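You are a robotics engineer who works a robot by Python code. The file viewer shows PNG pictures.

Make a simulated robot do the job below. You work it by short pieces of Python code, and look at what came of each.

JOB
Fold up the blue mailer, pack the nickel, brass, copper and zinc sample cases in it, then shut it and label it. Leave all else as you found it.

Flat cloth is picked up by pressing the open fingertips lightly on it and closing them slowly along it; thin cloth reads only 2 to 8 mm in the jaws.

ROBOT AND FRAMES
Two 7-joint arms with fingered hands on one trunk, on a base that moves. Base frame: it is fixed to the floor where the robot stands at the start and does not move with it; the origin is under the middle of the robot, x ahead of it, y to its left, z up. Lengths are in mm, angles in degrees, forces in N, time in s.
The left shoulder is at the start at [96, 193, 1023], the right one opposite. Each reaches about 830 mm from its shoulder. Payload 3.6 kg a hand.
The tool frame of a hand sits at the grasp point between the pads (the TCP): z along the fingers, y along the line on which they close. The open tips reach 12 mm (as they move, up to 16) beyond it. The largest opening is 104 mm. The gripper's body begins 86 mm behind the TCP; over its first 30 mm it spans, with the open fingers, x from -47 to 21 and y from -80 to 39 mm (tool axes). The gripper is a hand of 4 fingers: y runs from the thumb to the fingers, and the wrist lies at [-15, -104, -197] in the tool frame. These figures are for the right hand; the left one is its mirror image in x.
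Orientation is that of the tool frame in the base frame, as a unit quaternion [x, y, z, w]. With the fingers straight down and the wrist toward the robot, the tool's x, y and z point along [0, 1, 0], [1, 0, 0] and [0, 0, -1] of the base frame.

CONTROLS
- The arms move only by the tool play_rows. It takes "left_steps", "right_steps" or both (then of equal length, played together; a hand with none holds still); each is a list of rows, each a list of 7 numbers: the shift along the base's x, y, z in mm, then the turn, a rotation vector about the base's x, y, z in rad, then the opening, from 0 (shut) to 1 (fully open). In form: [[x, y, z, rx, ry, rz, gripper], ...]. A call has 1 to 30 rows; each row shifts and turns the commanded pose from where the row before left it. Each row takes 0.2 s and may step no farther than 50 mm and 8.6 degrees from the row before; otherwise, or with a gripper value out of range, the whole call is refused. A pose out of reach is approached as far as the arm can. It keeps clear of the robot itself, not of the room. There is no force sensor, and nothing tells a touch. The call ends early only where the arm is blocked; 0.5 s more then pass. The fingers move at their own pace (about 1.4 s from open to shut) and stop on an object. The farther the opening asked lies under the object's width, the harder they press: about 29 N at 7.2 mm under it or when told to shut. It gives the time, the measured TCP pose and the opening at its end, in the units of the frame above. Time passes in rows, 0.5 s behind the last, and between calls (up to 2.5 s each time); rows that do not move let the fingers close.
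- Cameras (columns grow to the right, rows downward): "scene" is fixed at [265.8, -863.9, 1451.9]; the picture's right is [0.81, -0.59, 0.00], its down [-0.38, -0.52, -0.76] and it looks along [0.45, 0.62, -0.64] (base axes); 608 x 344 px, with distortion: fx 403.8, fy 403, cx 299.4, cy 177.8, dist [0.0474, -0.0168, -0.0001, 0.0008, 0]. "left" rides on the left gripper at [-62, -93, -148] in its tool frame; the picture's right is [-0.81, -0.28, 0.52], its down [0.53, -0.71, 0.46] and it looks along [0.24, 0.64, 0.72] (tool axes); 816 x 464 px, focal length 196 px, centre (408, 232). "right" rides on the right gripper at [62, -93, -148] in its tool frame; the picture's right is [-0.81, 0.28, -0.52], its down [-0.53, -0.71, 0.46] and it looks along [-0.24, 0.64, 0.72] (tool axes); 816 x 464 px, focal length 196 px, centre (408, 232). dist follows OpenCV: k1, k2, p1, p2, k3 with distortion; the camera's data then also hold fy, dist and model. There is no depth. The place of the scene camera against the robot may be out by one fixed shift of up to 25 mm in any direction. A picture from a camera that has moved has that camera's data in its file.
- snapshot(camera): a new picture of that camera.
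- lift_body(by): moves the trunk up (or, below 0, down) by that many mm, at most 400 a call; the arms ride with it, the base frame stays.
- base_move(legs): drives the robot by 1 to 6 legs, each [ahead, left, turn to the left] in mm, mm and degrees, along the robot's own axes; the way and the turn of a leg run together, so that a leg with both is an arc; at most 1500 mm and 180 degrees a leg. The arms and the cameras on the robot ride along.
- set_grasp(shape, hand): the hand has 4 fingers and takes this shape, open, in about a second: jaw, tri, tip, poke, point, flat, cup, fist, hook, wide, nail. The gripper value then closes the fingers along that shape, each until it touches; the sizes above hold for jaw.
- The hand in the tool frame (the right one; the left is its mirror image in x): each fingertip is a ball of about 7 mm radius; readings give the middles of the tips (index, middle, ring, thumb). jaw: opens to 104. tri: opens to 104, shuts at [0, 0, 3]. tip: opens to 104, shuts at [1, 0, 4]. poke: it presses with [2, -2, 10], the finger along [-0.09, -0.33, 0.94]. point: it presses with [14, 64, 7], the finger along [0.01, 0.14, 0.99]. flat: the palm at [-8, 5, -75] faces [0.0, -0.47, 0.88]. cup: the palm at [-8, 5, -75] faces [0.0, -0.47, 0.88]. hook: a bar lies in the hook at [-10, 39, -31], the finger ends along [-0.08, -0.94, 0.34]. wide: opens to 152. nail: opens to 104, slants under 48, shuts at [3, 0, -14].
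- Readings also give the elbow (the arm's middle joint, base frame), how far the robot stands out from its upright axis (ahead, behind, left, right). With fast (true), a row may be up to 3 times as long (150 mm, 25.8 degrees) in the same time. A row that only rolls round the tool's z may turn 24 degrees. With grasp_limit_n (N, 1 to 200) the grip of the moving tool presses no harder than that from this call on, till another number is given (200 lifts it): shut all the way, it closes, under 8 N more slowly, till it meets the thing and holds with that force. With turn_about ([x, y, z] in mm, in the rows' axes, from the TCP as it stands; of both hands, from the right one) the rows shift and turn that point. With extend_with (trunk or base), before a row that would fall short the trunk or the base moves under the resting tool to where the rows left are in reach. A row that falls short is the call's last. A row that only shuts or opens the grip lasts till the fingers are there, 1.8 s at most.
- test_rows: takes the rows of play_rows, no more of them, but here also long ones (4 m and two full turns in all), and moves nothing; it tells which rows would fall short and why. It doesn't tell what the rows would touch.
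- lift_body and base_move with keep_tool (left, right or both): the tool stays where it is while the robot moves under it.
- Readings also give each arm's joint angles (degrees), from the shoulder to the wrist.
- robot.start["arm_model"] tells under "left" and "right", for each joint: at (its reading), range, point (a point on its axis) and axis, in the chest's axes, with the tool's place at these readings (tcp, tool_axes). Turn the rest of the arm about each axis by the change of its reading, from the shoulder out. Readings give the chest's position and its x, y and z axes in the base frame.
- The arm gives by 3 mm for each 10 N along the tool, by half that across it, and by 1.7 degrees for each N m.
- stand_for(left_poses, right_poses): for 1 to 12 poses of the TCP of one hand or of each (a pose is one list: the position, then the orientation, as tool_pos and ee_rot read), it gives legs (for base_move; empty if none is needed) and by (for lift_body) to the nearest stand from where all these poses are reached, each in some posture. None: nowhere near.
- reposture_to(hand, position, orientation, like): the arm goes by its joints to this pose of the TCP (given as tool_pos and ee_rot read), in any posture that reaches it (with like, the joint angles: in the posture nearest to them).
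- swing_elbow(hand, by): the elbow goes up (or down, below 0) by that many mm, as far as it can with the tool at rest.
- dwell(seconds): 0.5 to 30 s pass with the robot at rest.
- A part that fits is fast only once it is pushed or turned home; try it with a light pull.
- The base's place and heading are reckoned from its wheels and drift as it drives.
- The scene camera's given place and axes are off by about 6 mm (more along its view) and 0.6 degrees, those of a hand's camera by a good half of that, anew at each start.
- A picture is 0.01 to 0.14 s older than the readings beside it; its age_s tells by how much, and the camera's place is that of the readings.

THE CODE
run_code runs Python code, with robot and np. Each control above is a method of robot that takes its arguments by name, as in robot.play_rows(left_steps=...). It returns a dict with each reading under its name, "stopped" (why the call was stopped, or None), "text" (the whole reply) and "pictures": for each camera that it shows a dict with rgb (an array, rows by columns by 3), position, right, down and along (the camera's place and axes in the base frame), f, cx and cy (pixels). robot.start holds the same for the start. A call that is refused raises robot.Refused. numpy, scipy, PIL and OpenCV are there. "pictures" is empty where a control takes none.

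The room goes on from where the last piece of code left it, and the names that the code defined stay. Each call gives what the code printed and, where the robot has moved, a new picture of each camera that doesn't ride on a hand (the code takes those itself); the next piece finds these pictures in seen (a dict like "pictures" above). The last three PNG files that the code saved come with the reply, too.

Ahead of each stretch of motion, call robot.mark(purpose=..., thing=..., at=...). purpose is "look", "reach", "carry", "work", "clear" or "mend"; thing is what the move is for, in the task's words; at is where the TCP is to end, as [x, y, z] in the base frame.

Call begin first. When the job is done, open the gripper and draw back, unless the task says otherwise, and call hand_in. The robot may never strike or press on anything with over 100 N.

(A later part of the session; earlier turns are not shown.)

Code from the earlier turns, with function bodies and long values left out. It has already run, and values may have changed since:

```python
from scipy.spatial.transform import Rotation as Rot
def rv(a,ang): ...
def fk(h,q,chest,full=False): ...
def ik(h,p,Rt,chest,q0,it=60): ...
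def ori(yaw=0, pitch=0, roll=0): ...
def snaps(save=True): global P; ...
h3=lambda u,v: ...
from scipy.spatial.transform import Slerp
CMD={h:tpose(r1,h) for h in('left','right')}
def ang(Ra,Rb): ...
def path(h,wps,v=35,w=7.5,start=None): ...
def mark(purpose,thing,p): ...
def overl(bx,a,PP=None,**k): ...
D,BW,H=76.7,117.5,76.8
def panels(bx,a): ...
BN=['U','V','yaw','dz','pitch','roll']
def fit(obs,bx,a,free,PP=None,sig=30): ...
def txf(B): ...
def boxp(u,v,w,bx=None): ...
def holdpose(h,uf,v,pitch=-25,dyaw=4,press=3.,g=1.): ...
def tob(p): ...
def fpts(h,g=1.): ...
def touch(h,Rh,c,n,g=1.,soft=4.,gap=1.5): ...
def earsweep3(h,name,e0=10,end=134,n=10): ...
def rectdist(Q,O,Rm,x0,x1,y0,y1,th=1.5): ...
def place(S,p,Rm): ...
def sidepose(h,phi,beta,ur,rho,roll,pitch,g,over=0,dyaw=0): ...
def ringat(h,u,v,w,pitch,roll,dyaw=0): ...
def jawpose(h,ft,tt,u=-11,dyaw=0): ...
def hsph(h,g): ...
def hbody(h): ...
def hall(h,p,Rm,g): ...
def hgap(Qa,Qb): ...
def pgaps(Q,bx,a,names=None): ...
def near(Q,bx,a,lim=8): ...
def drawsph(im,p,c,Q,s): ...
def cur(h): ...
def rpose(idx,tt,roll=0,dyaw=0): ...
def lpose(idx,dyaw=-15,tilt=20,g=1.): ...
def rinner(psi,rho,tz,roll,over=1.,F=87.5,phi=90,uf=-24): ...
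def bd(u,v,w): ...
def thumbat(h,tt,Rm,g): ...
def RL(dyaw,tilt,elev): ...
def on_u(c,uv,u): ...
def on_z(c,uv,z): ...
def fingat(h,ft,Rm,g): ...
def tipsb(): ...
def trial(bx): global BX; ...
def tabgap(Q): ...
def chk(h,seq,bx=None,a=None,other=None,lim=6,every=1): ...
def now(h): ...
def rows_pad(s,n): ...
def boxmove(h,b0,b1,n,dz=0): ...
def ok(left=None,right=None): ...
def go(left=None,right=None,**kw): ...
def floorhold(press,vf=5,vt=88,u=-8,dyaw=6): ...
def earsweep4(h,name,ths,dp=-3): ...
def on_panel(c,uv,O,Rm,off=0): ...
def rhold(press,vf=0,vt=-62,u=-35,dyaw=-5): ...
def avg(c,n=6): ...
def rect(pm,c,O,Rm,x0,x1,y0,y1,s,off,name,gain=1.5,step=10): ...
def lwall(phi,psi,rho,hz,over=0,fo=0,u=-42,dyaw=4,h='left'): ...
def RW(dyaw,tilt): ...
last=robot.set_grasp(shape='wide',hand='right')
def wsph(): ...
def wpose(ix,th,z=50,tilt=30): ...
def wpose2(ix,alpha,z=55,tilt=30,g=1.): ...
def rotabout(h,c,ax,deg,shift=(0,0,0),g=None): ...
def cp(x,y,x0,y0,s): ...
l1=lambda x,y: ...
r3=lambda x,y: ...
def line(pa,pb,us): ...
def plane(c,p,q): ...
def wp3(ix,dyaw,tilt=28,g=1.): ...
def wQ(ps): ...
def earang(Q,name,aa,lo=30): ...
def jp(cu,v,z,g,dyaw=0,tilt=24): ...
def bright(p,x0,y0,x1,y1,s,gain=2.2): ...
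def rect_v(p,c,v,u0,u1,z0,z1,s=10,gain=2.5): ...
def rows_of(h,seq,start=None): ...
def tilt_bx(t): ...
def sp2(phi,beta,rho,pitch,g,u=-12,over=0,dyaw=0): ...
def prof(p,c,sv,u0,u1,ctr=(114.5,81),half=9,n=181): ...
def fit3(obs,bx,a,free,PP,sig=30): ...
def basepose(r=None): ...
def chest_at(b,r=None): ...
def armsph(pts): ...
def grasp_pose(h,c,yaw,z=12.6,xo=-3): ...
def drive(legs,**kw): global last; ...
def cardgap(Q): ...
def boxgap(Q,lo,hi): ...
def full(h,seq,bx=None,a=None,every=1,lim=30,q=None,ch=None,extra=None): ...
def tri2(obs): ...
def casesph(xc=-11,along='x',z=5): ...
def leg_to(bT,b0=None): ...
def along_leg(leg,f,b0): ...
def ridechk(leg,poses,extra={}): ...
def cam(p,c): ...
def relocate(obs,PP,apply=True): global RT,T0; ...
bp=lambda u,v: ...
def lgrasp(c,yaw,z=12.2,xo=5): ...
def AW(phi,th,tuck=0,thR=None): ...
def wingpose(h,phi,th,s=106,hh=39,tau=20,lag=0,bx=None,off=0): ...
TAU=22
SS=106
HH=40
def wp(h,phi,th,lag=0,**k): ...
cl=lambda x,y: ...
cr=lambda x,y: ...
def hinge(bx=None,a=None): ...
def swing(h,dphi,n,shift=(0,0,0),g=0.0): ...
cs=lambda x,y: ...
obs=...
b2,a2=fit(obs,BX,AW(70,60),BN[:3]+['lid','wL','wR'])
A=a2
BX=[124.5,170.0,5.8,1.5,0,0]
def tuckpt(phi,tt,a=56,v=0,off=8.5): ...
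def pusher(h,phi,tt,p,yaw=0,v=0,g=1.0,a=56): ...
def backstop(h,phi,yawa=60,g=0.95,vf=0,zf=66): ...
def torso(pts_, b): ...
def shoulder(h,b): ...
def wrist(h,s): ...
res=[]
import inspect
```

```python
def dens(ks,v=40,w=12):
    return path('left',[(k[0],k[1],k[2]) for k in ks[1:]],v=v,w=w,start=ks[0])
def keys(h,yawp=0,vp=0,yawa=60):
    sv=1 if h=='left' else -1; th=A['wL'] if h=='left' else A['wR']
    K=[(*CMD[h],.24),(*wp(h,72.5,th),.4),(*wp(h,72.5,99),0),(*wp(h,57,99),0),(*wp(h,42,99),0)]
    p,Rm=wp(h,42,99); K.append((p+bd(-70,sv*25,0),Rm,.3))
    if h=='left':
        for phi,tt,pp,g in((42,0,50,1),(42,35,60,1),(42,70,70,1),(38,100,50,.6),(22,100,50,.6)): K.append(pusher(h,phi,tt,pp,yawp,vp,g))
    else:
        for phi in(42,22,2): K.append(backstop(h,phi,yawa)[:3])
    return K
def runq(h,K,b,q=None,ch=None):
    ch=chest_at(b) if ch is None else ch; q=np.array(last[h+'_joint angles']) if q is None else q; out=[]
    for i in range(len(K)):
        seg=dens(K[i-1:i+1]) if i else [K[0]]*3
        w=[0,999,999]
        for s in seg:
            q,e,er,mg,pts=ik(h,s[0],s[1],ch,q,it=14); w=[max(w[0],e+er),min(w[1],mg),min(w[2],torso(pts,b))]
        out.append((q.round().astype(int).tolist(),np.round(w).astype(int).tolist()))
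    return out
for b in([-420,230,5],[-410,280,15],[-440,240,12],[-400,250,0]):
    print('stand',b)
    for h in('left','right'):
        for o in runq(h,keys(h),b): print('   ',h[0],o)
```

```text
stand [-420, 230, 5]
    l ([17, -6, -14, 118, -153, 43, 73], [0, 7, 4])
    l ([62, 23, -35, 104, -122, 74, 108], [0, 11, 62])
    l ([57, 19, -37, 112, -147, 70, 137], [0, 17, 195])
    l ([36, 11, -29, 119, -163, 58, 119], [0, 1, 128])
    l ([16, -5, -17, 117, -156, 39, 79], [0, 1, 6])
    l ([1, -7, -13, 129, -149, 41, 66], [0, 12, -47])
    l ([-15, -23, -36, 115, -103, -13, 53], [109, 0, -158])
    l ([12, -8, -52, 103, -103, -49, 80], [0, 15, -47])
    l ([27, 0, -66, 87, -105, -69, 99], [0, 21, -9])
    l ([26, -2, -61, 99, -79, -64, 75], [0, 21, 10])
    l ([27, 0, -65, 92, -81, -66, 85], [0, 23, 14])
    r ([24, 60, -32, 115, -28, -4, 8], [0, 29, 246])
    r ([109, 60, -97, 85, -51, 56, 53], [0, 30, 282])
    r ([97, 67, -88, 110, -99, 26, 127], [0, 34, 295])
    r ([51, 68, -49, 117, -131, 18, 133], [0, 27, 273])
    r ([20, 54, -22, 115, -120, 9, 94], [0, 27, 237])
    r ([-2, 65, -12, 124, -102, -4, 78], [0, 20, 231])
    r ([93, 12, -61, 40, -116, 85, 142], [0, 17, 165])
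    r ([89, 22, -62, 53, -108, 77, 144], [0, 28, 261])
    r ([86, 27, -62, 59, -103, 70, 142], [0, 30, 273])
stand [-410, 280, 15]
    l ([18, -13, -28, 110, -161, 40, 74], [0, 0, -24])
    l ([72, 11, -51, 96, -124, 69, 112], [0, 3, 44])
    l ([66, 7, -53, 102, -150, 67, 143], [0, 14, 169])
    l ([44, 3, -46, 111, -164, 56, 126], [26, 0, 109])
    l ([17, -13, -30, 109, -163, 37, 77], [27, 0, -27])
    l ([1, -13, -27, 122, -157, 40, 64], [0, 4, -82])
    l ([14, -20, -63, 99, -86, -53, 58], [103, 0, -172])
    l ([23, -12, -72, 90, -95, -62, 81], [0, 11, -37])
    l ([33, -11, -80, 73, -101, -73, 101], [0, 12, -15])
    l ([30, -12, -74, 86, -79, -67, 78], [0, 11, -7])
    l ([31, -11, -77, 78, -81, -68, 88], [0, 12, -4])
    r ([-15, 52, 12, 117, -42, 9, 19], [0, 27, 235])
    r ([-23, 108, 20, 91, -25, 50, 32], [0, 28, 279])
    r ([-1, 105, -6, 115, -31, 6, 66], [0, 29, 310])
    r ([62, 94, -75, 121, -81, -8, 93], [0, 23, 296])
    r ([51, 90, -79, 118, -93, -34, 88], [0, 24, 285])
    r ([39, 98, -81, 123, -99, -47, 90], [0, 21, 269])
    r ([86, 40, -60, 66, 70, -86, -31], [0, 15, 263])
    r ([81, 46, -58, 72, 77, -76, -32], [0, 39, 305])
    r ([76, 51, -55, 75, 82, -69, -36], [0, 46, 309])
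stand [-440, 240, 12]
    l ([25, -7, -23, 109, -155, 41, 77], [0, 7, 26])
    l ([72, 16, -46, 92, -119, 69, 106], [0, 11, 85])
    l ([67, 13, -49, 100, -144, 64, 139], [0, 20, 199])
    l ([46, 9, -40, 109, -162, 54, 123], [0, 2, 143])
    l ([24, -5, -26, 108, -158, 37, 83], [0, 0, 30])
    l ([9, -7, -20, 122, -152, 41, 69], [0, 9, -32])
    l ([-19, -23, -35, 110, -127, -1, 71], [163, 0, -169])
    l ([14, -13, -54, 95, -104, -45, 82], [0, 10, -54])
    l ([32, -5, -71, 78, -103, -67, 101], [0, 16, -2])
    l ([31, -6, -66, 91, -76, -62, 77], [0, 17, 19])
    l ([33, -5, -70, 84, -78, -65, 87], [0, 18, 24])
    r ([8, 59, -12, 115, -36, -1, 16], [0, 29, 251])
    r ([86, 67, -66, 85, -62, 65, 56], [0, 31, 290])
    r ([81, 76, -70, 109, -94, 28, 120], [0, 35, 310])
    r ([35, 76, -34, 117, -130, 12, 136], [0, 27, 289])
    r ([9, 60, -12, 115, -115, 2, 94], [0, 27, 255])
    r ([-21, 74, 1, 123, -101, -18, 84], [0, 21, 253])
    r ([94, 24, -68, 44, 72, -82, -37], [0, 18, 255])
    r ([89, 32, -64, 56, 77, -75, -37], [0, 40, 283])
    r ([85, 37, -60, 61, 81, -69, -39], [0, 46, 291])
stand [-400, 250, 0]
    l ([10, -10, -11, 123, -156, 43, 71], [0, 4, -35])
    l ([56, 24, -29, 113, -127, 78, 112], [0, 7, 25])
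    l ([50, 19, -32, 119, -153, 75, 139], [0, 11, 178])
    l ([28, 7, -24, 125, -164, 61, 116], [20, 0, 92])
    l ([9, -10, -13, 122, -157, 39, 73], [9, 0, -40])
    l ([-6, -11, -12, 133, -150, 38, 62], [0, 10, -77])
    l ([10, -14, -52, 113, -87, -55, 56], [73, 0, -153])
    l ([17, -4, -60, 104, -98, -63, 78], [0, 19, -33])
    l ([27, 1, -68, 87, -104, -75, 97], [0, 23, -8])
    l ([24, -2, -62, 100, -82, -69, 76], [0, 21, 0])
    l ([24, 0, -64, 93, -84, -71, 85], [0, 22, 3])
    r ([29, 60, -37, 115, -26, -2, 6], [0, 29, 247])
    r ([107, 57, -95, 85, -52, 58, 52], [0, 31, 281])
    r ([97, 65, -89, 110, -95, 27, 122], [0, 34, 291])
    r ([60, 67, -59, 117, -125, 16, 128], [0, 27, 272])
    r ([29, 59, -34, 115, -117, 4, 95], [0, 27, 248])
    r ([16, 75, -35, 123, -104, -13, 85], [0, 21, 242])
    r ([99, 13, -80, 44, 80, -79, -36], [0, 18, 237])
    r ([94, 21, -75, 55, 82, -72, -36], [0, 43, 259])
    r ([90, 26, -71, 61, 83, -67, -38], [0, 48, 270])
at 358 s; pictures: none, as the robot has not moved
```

```python
def keys(h,role,yawp=0,vp=0,yawa=60,vf=0):
    sv=1 if h=='left' else -1; th=A['wL'] if h=='left' else A['wR']
    K=[(*CMD[h],.24),(*wp(h,72.5,th),.4),(*wp(h,72.5,99),0),(*wp(h,57,99),0),(*wp(h,42,99),0)]
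    p,Rm=wp(h,42,99); K.append((p+bd(-70,sv*25,0),Rm,.3))
    if role=='push':
        for phi,tt,pp,g in((42,0,50,1),(42,35,60,1),(42,70,70,1),(38,100,50,.6),(22,100,50,.6)): K.append(pusher(h,phi,tt,pp,-sv*yawp,sv*vp,g))
    else:
        for phi in(42,22,2): K.append(backstop(h,phi,yawa,vf=sv*vf)[:3])
    return K
def fromstand(K,b):
    b0=basepose(); Rz=rv([0,0,1],b0[2]-b[2]); return [(Rz@(k[0]-[b[0],b[1],0])+[b0[0],b0[1],0],Rz@k[1],k[2]) for k in K]
def teststand(b,h,K):
    t=robot.test_rows(**{h+'_steps':rows_of(h,fromstand(K,b))})['text']; return t[:330]
for b in([-420,150,-5],[-420,150,3],[-440,140,-12],[-400,150,-8]):
    print('stand',b)
    for h,role in(('left','back'),('right','push')):
        K=keys(h,role,15,20,60,20); print('  ',h,teststand(b,h,K))
        if b[2]==-5:
            for o in runq(h,K,b): print('     ',h[0],o)
```

```text
stand [-420, 150, -5]
   left left hand would fall short: row 7 (row 7: joint 5 at its end (1 is at the shoulder); short by 129.0 mm and 61.0 degrees; another posture of the arm reaches the last pose; with extend_with the robot looks for a place from which the rows are in reach)
left fingertips at the last pose, as now bent (base frame): [[643.0, 64.0, 874.0
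      l ([10, 7, 3, 125, -137, 42, 74], [0, 19, 54])
      l ([47, 40, -13, 111, -112, 75, 102], [0, 18, 97])
      l ([42, 35, -15, 121, -136, 69, 131], [0, 23, 226])
      l ([23, 22, -5, 128, -148, 57, 111], [0, 16, 146])
      l ([9, 8, 1, 125, -140, 38, 77], [0, 17, 52])
      l ([-6, 5, 7, 135, -131, 38, 67], [0, 9, 18])
      l ([88, 15, -53, 49, -124, 88, 156], [13, 0, -9])
      l ([83, 24, -53, 63, -119, 80, 158], [0, 14, 265])
      l ([78, 29, -50, 70, -116, 73, 158], [0, 14, 271])
   right every row is in reach
right fingertips at the last pose, as now bent (base frame): [[519.0, -59.0, 865.0], [530.0, -72.0, 865.0], [537.0, -86.0, 869.0], [502.0, -80.0, 835.0]]
      r ([52, 44, -62, 111, -13, -16, -10], [0, 33, 215])
      r ([128, 29, -130, 79, -18, 41, 40], [0, 7, 247])
      r ([137, 26, -143, 103, -38, -8, 98], [0, 4, 241])
      r ([116, 41, -125, 112, -22, -24, 50], [0, 10, 240])
      r ([82, 47, -97, 111, -44, -25, 37], [0, 31, 230])
      r ([69, 59, -89, 123, -48, -25, 32], [0, 21, 203])
      r ([40, 34, -60, 132, -38, -49, 65], [0, 12, 105])
      r ([25, 31, -54, 122, -72, -33, 87], [0, 22, 94])
      r ([30, 29, -62, 104, -106, -43, 123], [0, 30, 98])
      r ([29, 29, -55, 117, -54, -34, 75], [0, 27, 106])
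      r ([23, 25, -50, 109, -68, -27, 85], [0, 31, 98])
stand [-420, 150, 3]
   left left hand would fall short: row 7 (row 7: joint 5 at its end (1 is at the shoulder); short by 133.0 mm and 62.0 degrees; another posture of the arm reaches the last pose; with extend_with the robot looks for a place from which the rows are in reach)
left fingertips at the last pose, as now bent (base frame): [[673.0, -16.0, 874.
   right every row is in reach
right fingertips at the last pose, as now bent (base frame): [[533.0, -121.0, 865.0], [541.0, -135.0, 865.0], [547.0, -150.0, 869.0], [513.0, -139.0, 835.0]]
stand [-440, 140, -12]
   left every row is in reach
left fingertips at the last pose, as now bent (base frame): [[622.0, 147.0, 874.0], [630.0, 162.0, 874.0], [640.0, 175.0, 877.0], [591.0, 172.0, 883.0]]
   right every row is in reach
right fingertips at the last pose, as now bent (base frame): [[514.0, 10.0, 865.0], [526.0, -2.0, 865.0], [536.0, -15.0, 869.0], [500.0, -12.0, 835.0]]
stand [-400, 150, -8]
   left left hand would fall short: row 7, 8, 9 (row 7: joint 5 at its end (1 is at the shoulder); short by 130.0 mm and 60.0 degrees; another posture of the arm reaches the last pose; with extend_with the robot looks for a place from which the rows are in reach)
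left fingertips at the last pose, as now bent (base frame): [[610.0, 86.0,
   right every row is in reach
right fingertips at the last pose, as now bent (base frame): [[493.0, -43.0, 865.0], [504.0, -56.0, 865.0], [513.0, -70.0, 869.0], [477.0, -65.0, 835.0]]
at 358 s; pictures: scene
```

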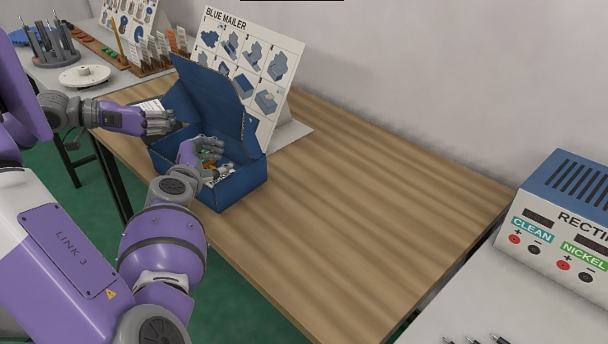

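```python
bT=[-435,150,-11]
def slerp(Ra,Rb,f): return Slerp([0,1],Rot.from_matrix([Ra,Rb]))([f]).as_matrix()[0]
def wpre(h,phi,th,dh=42,ds=-8): return wingpose(h,phi,th,s=SS+ds,hh=HH+dh,tau=TAU)
def left_to_back(start,phi=42):
    p,Rm,g=start; pb,Rb,gb,_,_=backstop('left',phi)
    w=[(p-Rm[:,2]*42,Rm,.26),
       (boxp(-70,165,150),slerp(Rm,Rb,.2),.4),
       (boxp(-10,175,185),slerp(Rm,Rb,.6),.7),
       (pb+bd(6,40,48),slerp(Rm,Rb,.95),gb),
       (pb+bd(5,0,14),Rb,gb)]
    return path('left',w,start=start,v=32)
def right_to_push(start,phi=42):
    p,Rm,g=start; pb,Rb,gb=pusher('right',phi,0,50,0,-8,1.0)
    w=[(p-Rm[:,2]*42,Rm,.26),
       (boxp(-120,-115,150),slerp(Rm,Rb,.3),.5),
       (pb+bd(-32,-50,16),slerp(Rm,Rb,.8),.9),
       (pb+bd(4,0,9),Rb,gb)]
    return path('right',w,start=start,v=32)
sL=left_to_back((*wp('left',42,92),.24)); sR=right_to_push((*wp('right',42,92),.24))
a42=AW(42,91)
print(len(sL),len(sR),backstop('left',42)[3:],tob(backstop('left',42)[0]).round())
print('L'); chk('left',sL,a=a42,lim=14,other=(*wp('right',42,92),0))
print('R'); chk('right',sR,a=a42,lim=14,other=backstop('left',42)[:3])
for h,s,role in(('left',sL,'back'),('right',sR,'push')):
    K=keys(h,role,0,8,60,0); K=K[:5]+s[1::2]+K[6:]
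    print(len(K),teststand(bT,h,K)[:260])
    for o in runq(h,K,bT): print('     ',h[0],o)
```

```text
17 15 (-29.70504059637061, array([55., 88., -9.])) [68. 44. 97.]
L
    left 0 {'wL': 11.7}
    left 4 {'tuck': 13.2}
    left 5 {'tuck': 5.7}
    left 6 {'tuck': 4.9}
    left 7 {'lid': 8.4, 'tuck': 1.0, 'wL': 11.8}
    left 8 {'lid': 9.4, 'tuck': 12.3, 'wL': 10.1}
    left 16 {'B': 5.4, 'lid': 5.4}
R
    right 0 {'wR': 11.2}
    right 12 {'tuck': 10.0}
    right 13 {'tuck': 1.2}
    right 14 {'tuck': 9.2}
16 every row is in reach
left fingertips at the last pose, as now bent (base frame): [[637.0, 109.0, 874.0], [645.0, 123.0, 874.0], [656.0, 137.0, 877.0], [606.0, 134.0, 883.0]]
      l ([9, 8, 10, 125, -136, 41, 75], [0, 19, 55])
      l ([41, 44, -5, 112, -110, 74, 101], [0, 18, 99])
      l ([36, 38, -6, 121, -134, 69, 131], [0, 23, 234])
      l ([19, 22, 3, 128, -146, 57, 110], [0, 16, 143])
      l ([7, 7, 8, 125, -138, 38, 77], [0, 16, 50])
      l ([2, 6, 11, 134, -135, 46, 71], [0, 10, 36])
      l ([6, 8, 18, 139, -141, 61, 87], [0, 5, 39])
      l ([14, 17, 16, 140, -146, 76, 107], [0, 4, 80])
      l ([28, 34, 6, 133, -143, 88, 132], [0, 7, 166])
      l ([48, 46, -11, 120, -133, 93, 148], [0, 17, 238])
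      l ([68, 45, -30, 101, -128, 94, 155], [0, 17, 278])
      l ([85, 36, -48, 75, -122, 91, 158], [0, 14, 290])
      l ([93, 27, -62, 55, -114, 87, 159], [0, 13, 272])
      l ([93, 23, -67, 49, -111, 82, 160], [0, 12, 262])
      l ([88, 32, -64, 63, -109, 74, 163], [0, 9, 282])
      l ([82, 37, -59, 70, -109, 67, 162], [0, 10, 289])
17 every row is in reach
right fingertips at the last pose, as now bent (base frame): [[511.0, 6.0, 865.0], [519.0, -9.0, 865.0], [525.0, -24.0, 869.0], [491.0, -12.0, 835.0]]
      r ([62, 37, -69, 104, -7, -13, -13], [0, 40, 221])
      r ([121, 19, -121, 66, -23, 49, 42], [0, 14, 251])
      r ([130, 20, -134, 93, -53, -1, 111], [0, 13, 238])
      r ([118, 29, -127, 103, -30, -20, 64], [0, 11, 233])
      r ([88, 38, -102, 104, -47, -22, 43], [0, 32, 237])
      r ([88, 45, -101, 113, -35, -19, 26], [0, 31, 223])
      r ([73, 49, -87, 120, -36, -22, 28], [0, 24, 200])
      r ([59, 51, -76, 124, -39, -26, 35], [0, 20, 179])
      r ([51, 47, -69, 129, -39, -34, 40], [0, 15, 151])
      r ([45, 40, -65, 133, -38, -45, 43], [0, 11, 114])
      r ([38, 29, -62, 134, -41, -53, 45], [0, 10, 78])
      r ([36, 17, -60, 128, -45, -57, 50], [0, 16, 61])
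      r ([34, 11, -60, 122, -49, -57, 55], [0, 22, 56])
      r ([27, 13, -60, 113, -76, -46, 79], [0, 31, 47])
      r ([32, 14, -67, 96, -100, -53, 108], [0, 37, 56])
      r ([29, 11, -58, 108, -63, -46, 71], [0, 34, 59])
      r ([28, 12, -60, 101, -72, -44, 82], [0, 34, 57])
at 358 s; pictures: scene
```

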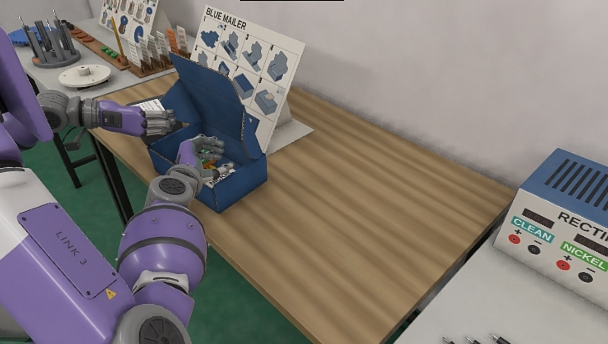

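```python
lg=leg_to(bT); print(np.round(lg,1))
mark('reach','lid wings of the blue mailer',wp('left',72.5,75)[0])
c0={h:CMD[h] for h in CMD}
r=drive([lg],keep_tool='both')
print(r['text'][:900])
for h in CMD: print(h,(CMD[h][0]-c0[h][0]).round(1),round(ang(CMD[h][1],c0[h][1]),1))
P=snaps(True); overl(BX,A)
```

```text
[-91.6 -10.1 -14.2]
stopped None base [-436.9  147.4  -10.8] t 360.7 [('left', array([ 90.6, 277.2, 127.2])), ('right', array([106.4,  70.5, 118.4]))]
clock: 360.7
left_tool_pos: [494.8, 0.5, 926.6]
left_ee_rot: [0.805, 0.16, 0.568, -0.063]
left_gripper_width: 26.3
left_shape: jaw
left_fingertips: [[-6.2, 18.9, 4.2], [11.0, 19.1, 3.7], [28.5, 19.5, 0.0], [-1.1, -20.7, 3.2]]
left_joint angles: [7.1, 31.7, -4.2, 125.5, -156.8, 26.4, 112.8]
left_elbow: [19.8, 139.7, 961.9]
right_tool_pos: [542.3, -201.3, 917.8]
right_ee_rot: [-0.01, 0.821, 0.099, 0.563]
right_gripper_width: 26.7
right_shape: wide
right_fingertips: [[6.7, 18.3, 4.0], [-10.9, 20.0, 3.7], [-26.6, 20.1, -0.3], [-0.3, -19.6, 3.3]]
right_joint angles: [61.6, 36.6, -70.0, 103.6, -9.9, -13.0, -10.5]
right_elbow: [214.5, -570.1, 1022.0]
trunk travel left (down, up): [-453.0, 83.0]
robot x, y, heading: [-6.4, -209.1, -1.9]
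stands out: [565.0, 260.0, 426.0, 428.0]
chest position: [32.4, -210.1, 1233.0]
chest axes: [[0.9216, -0.0318, -0.3869], [0.0345, 0.9994, 0.0001], [0.3867, -0.01
left [3.9 5.1 0.5] 0.4
right [ 4.5  5.4 -0.9] 0.5
at 361 s; pictures: scene, s.png, l.png, r.png
```

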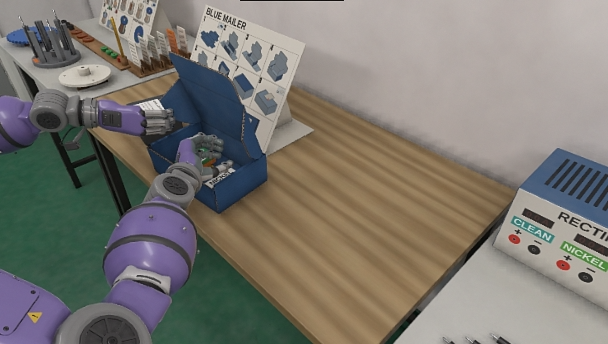

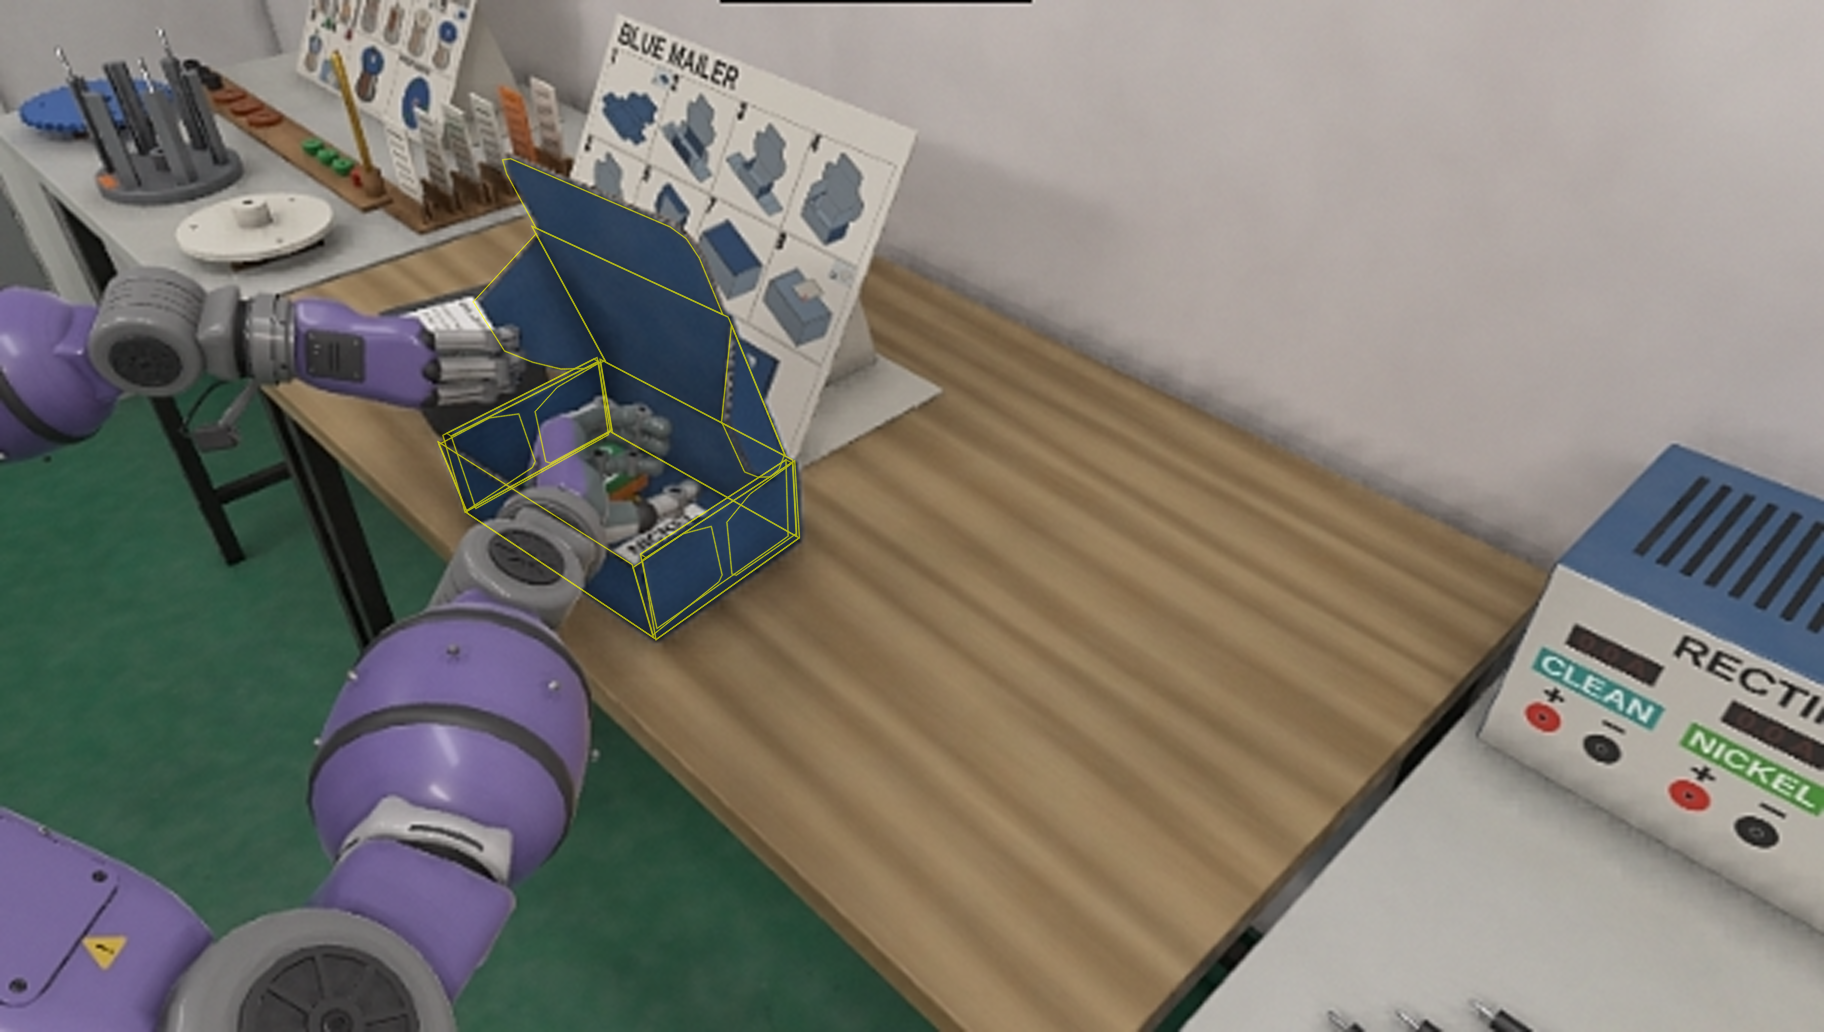

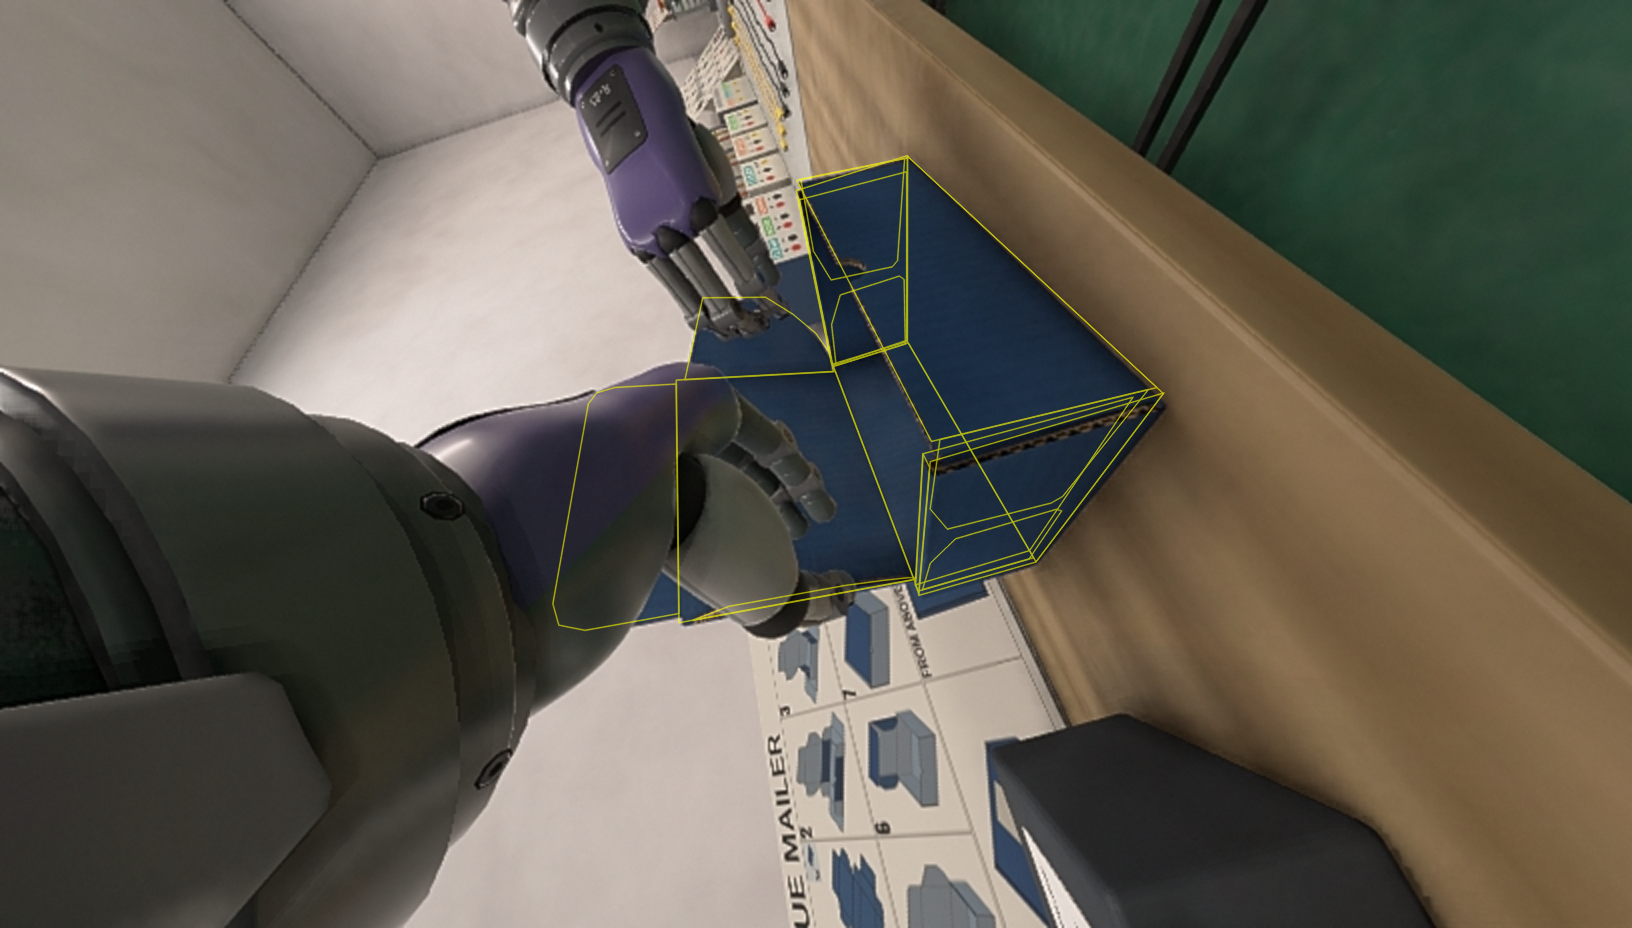

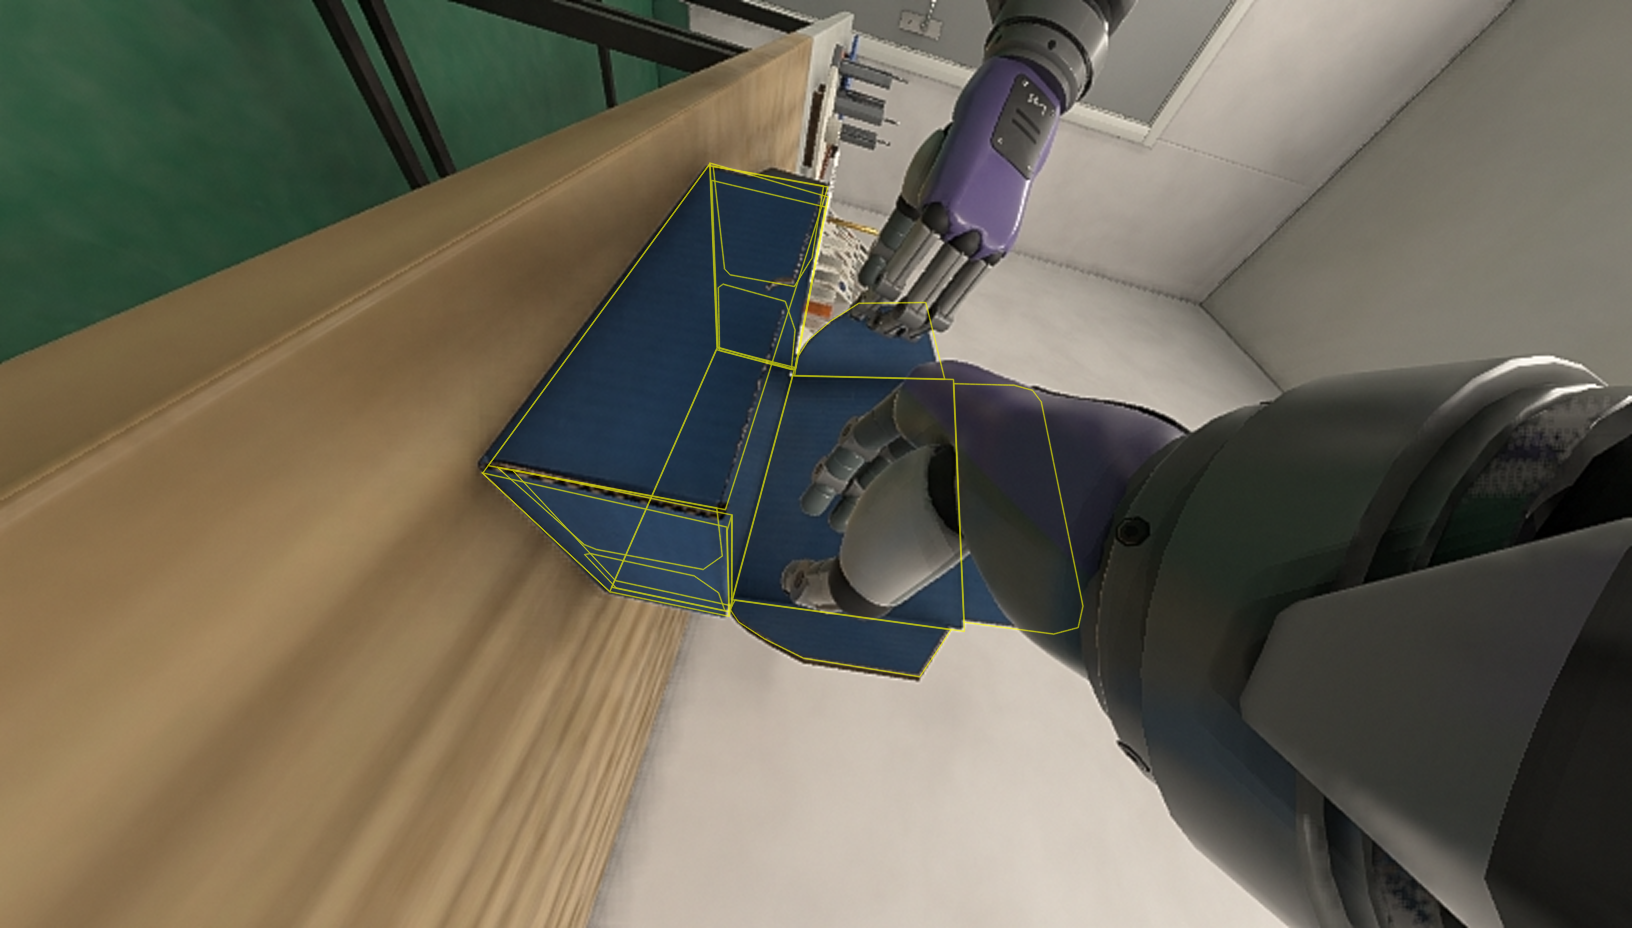

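```python
obs=[('left','base',(-78,119),(1165,407)),('left','F',(-H,116),(932,470)),('left','base',(-78,-119),(906,158)),('left','F',(-H,-116),(800,183)),('left','base',(78,119),(1036,563)),('left','oL',(77,79),(918,597)),
('right','base',(-78,-119),(479,464)),('right','F',(-H,-116),(727,508)),('right','base',(-78,119),(707,166)),('right','F',(-H,116),(826,184)),('right','base',(78,-119),(609,590)),('right','oR',(77,-79),(729,613)),
('right','wR',5,(920,680)),('right','wR',4,(803,660)),('right','wR',6,(949,627)),('right','lid',3,(962,628)),('scene','wL',5,(478,300)),('scene','wR',5,(726,421)),('scene','tuck',2,(512,170))]
print(BN)
b,a=fit(obs[:-1],BX,A,BN[:4]+['F','lid','wR','wL'])
```

```text
['U', 'V', 'yaw', 'dz', 'pitch', 'roll']
fit [126.1, 171.9, 4.8, 1.0, 0.0, 0.0] {'F': 86.6, 'B': 89.3, 'lid': 17.8, 'oL': 90, 'wL': 77.6, 'eBL': 90, 'eFL': 90, 'sL': 90, 'iL': 90, 'eFR': 90, 'eBR': 90, 'oR': 90, 'sR': 90, 'iR': 90, 'wR': 55.8, 'tuck': 0} res [2.8, 4.1, 2.5, 1.3, 1.9, 0.6, 1.5, 0.7, 2.2, 5.0, 1.6, 1.3, 0.5, 0.6, 0.5, 0.7, 0.0, 0.8]
at 361 s; pictures: none, as the robot has not moved
```

```python
BX=[126.0,171.5,5.0,1.2,0,0]; A=dict(a); A['wL']=76.5; A['wR']=57; PHI=180-A['B']-A['lid']; print(PHI)
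S={}
for h in('left','right'):
    th=A['wL'] if h=='left' else A['wR']
    p1,R1=wingpose(h,PHI,th,s=94,hh=80,tau=TAU+12); p2,R2=wp(h,PHI,th)
    S[h]=path(h,[(p1,R1,.42,4),(p2,R2,.3,3)])
    print(h,len(S[h])); chk(h,S[h],lim=12)
print(ok(S['left'],S['right']))
```

```text
72.90695009000987
left 7
    left 6 {'lid': 11.6}
right 9
True
at 361 s; pictures: scene
```

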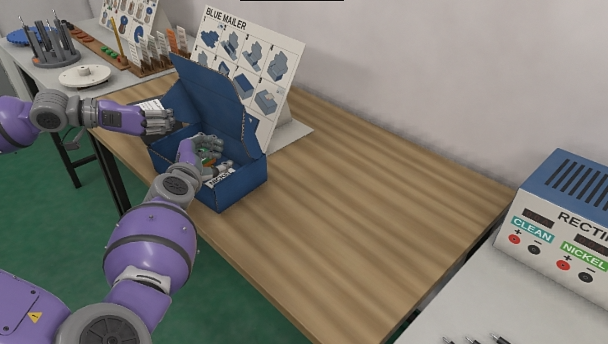

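```python
mark('reach','lid wings of the blue mailer',S['left'][-1][0])
r=go(left=S['left'],right=S['right'])
for h in CMD: print(h,np.round(last[h+'_joint angles']))
P=snaps(True); overl(BX,A)
```

```text
left err [-1.4 -2.6 -0.4] w 32.1 [[-1.0, 93.6, 163.5], [11.8, 88.7, 172.8], [21.9, 84.3, 187.0], [13.6, 135.9, 170.2]]
  right err [-1.4 -0.2 -0.6] w 29.8 [[-0.9, -112.9, 162.7], [8.7, -103.7, 172.1], [16.0, -95.4, 184.1], [23.6, -145.0, 173.5]]
  t 363.0 None []
left [  46.   57.  -20.  112. -104.   60.  107.]
right [ 126.   16. -133.   67.   -9.   47.   34.]
at 363 s; pictures: scene, s.png, l.png, r.png
```

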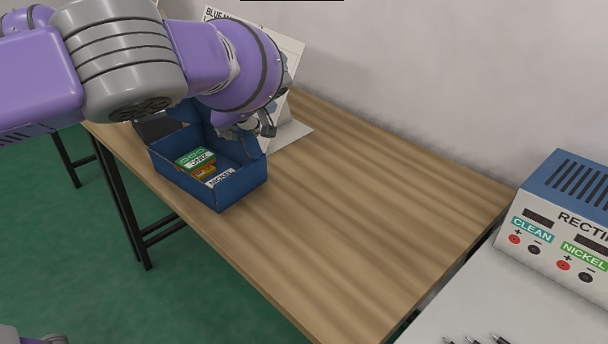

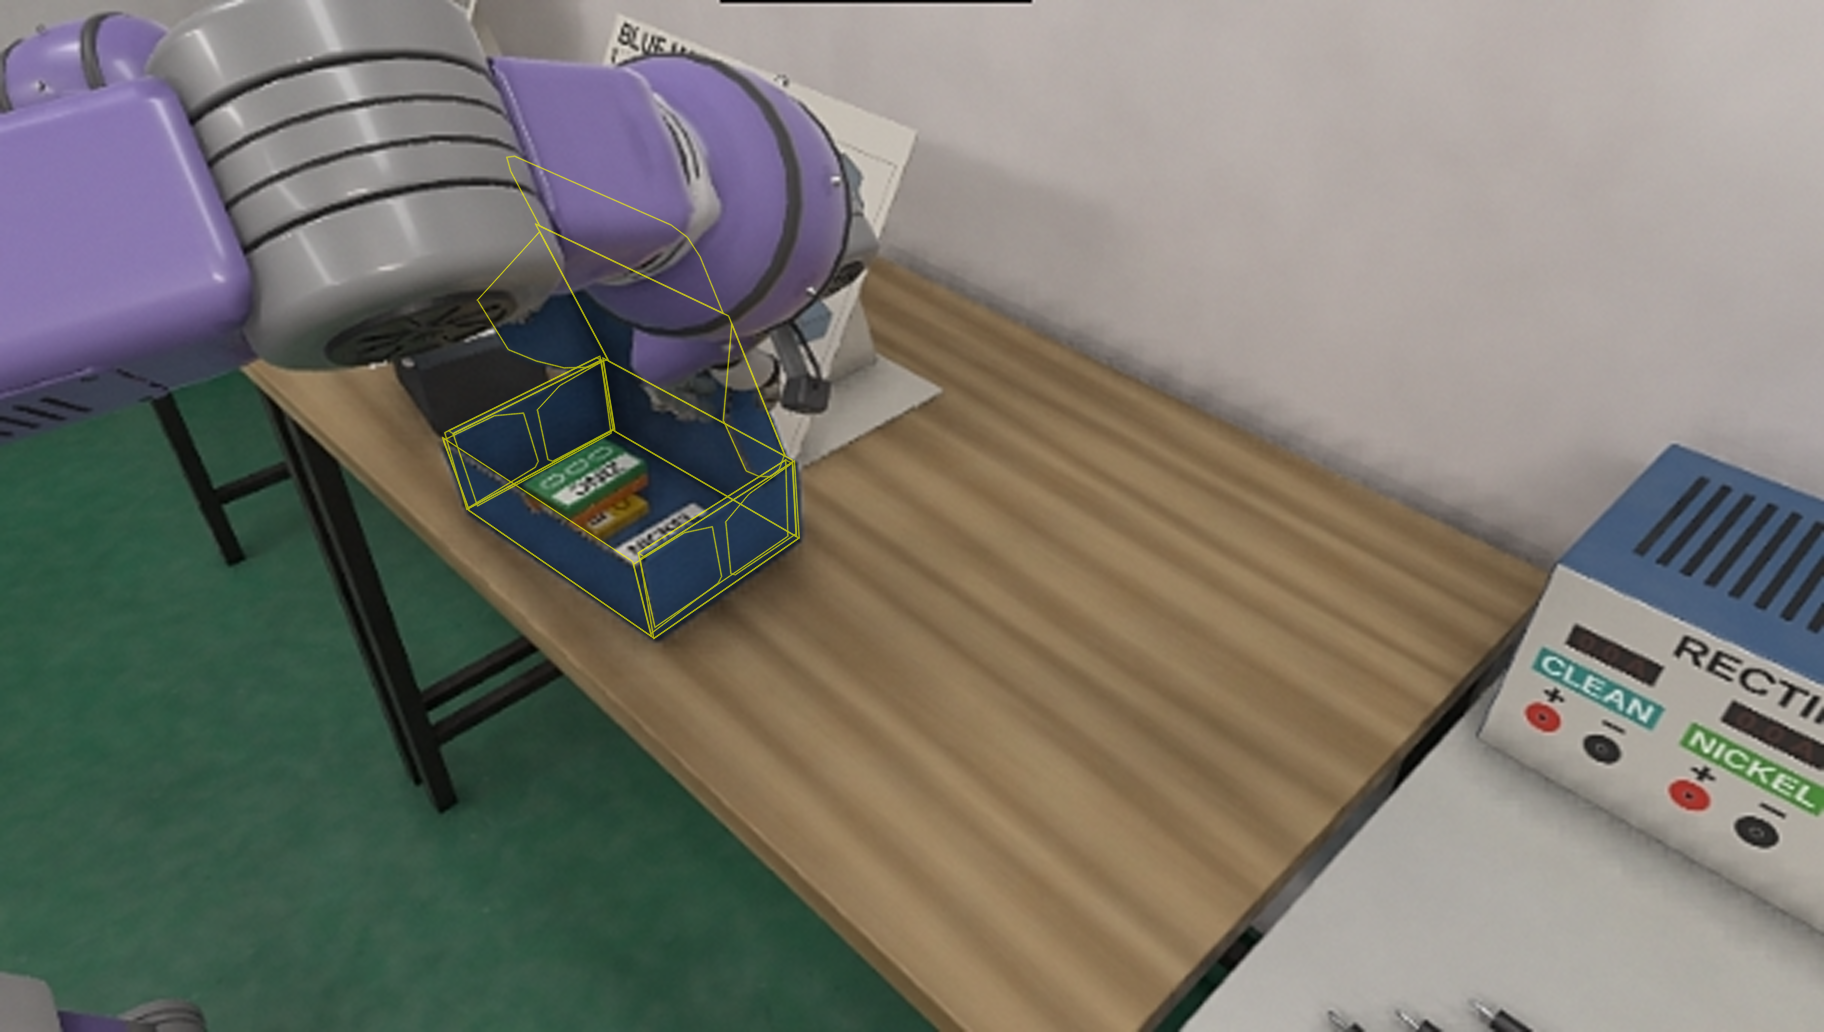

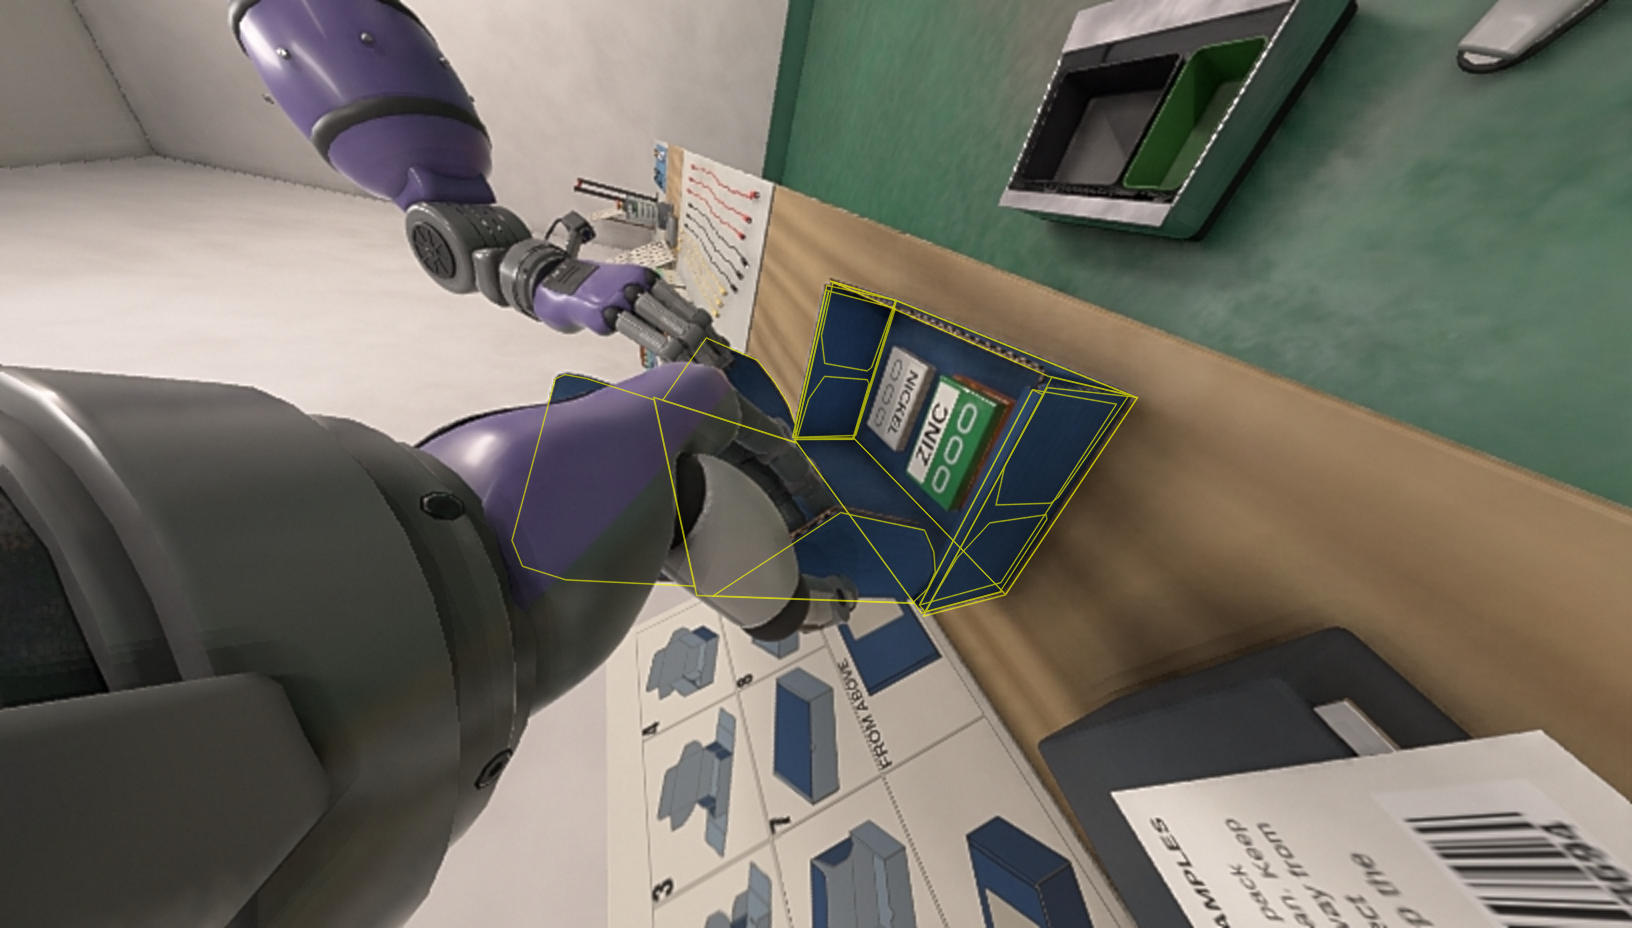

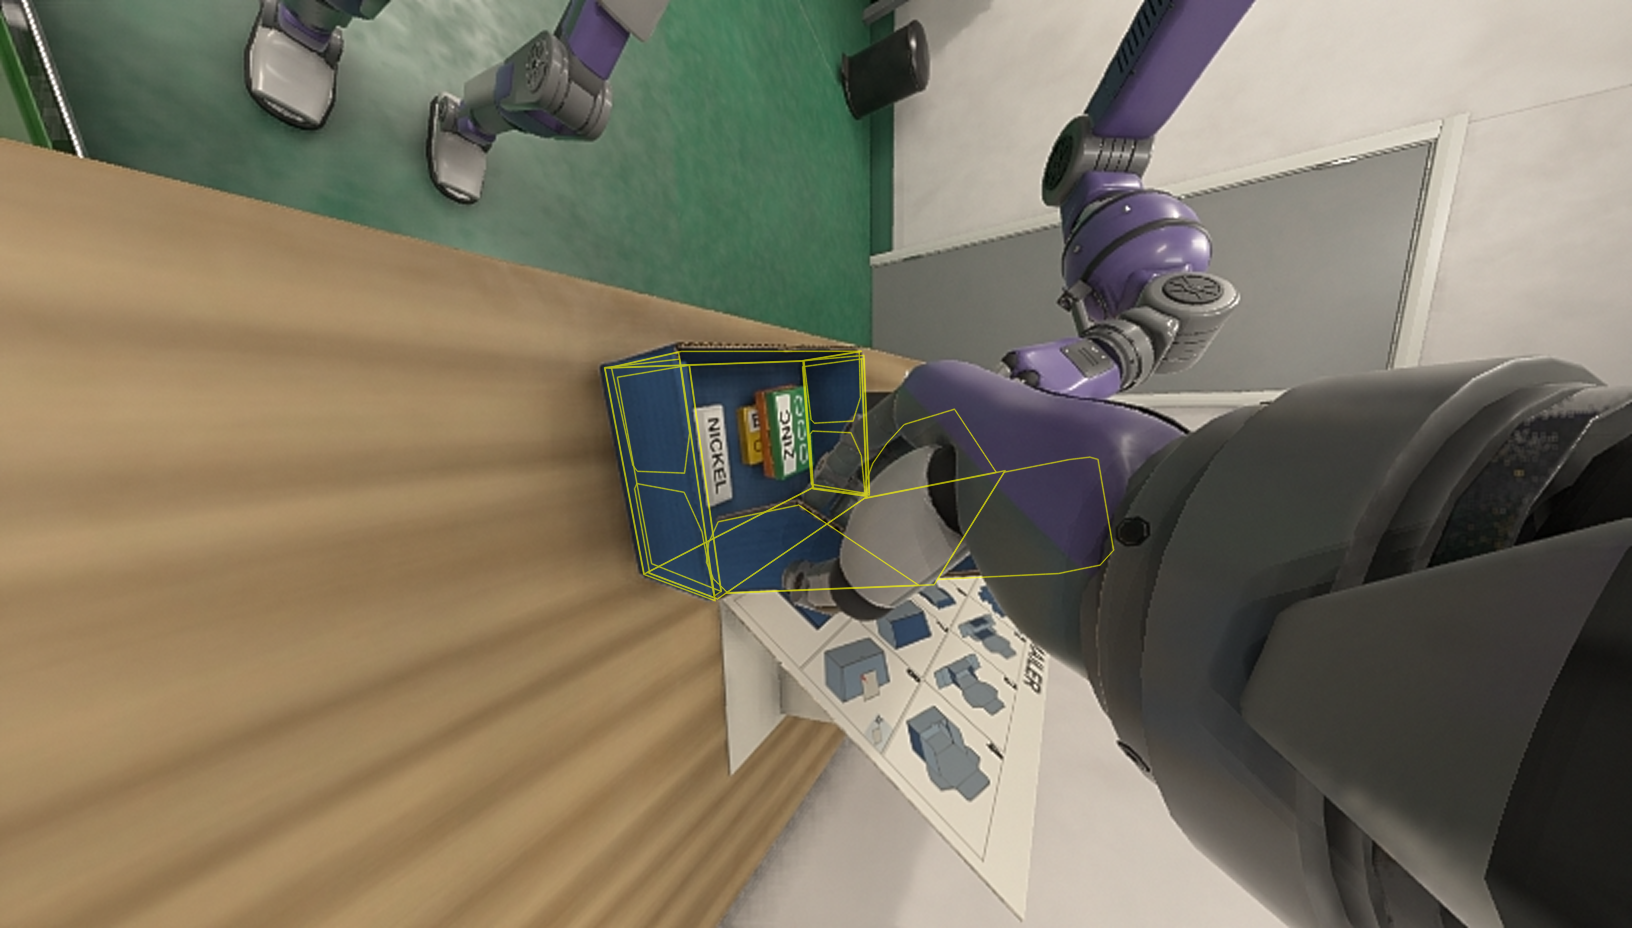

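```python
PL19=P
S={}
for h in('left','right'):
    th=A['wL'] if h=='left' else A['wR']
    S[h]=[(*CMD[h],0.0)]+[(*wp(h,PHI+0.5*min(1,i/3),th+(102-th)*i/7,lag=-4*i/7),0.0) for i in range(1,8)]
mark('work','lid wings of the blue mailer',S['left'][-1][0])
r=go(left=S['left'],right=S['right'],grasp_limit_n=24)
for h in CMD: print(h,np.round(last[h+'_joint angles']))
P=snaps(True); overl(BX,AW(PHI,98))
```

```text
left err [-0.4 -1.8  0.1] w 0.0 [[5.0, 94.1, 164.3], [20.4, 95.9, 177.2], [29.7, 95.2, 188.3], [8.1, 106.7, 169.7]]
  right err [0.8 0.4 0. ] w 0.0 [[7.4, -93.7, 168.0], [20.7, -96.8, 176.1], [31.1, -99.4, 188.7], [8.6, -106.2, 171.2]]
  t 366.4 None []
left [  42.   51.  -18.  120. -130.   59.  138.]
right [ 131.   20. -134.   94.   -1.   -1.   59.]
at 366 s; pictures: scene, s.png, l.png, r.png
```

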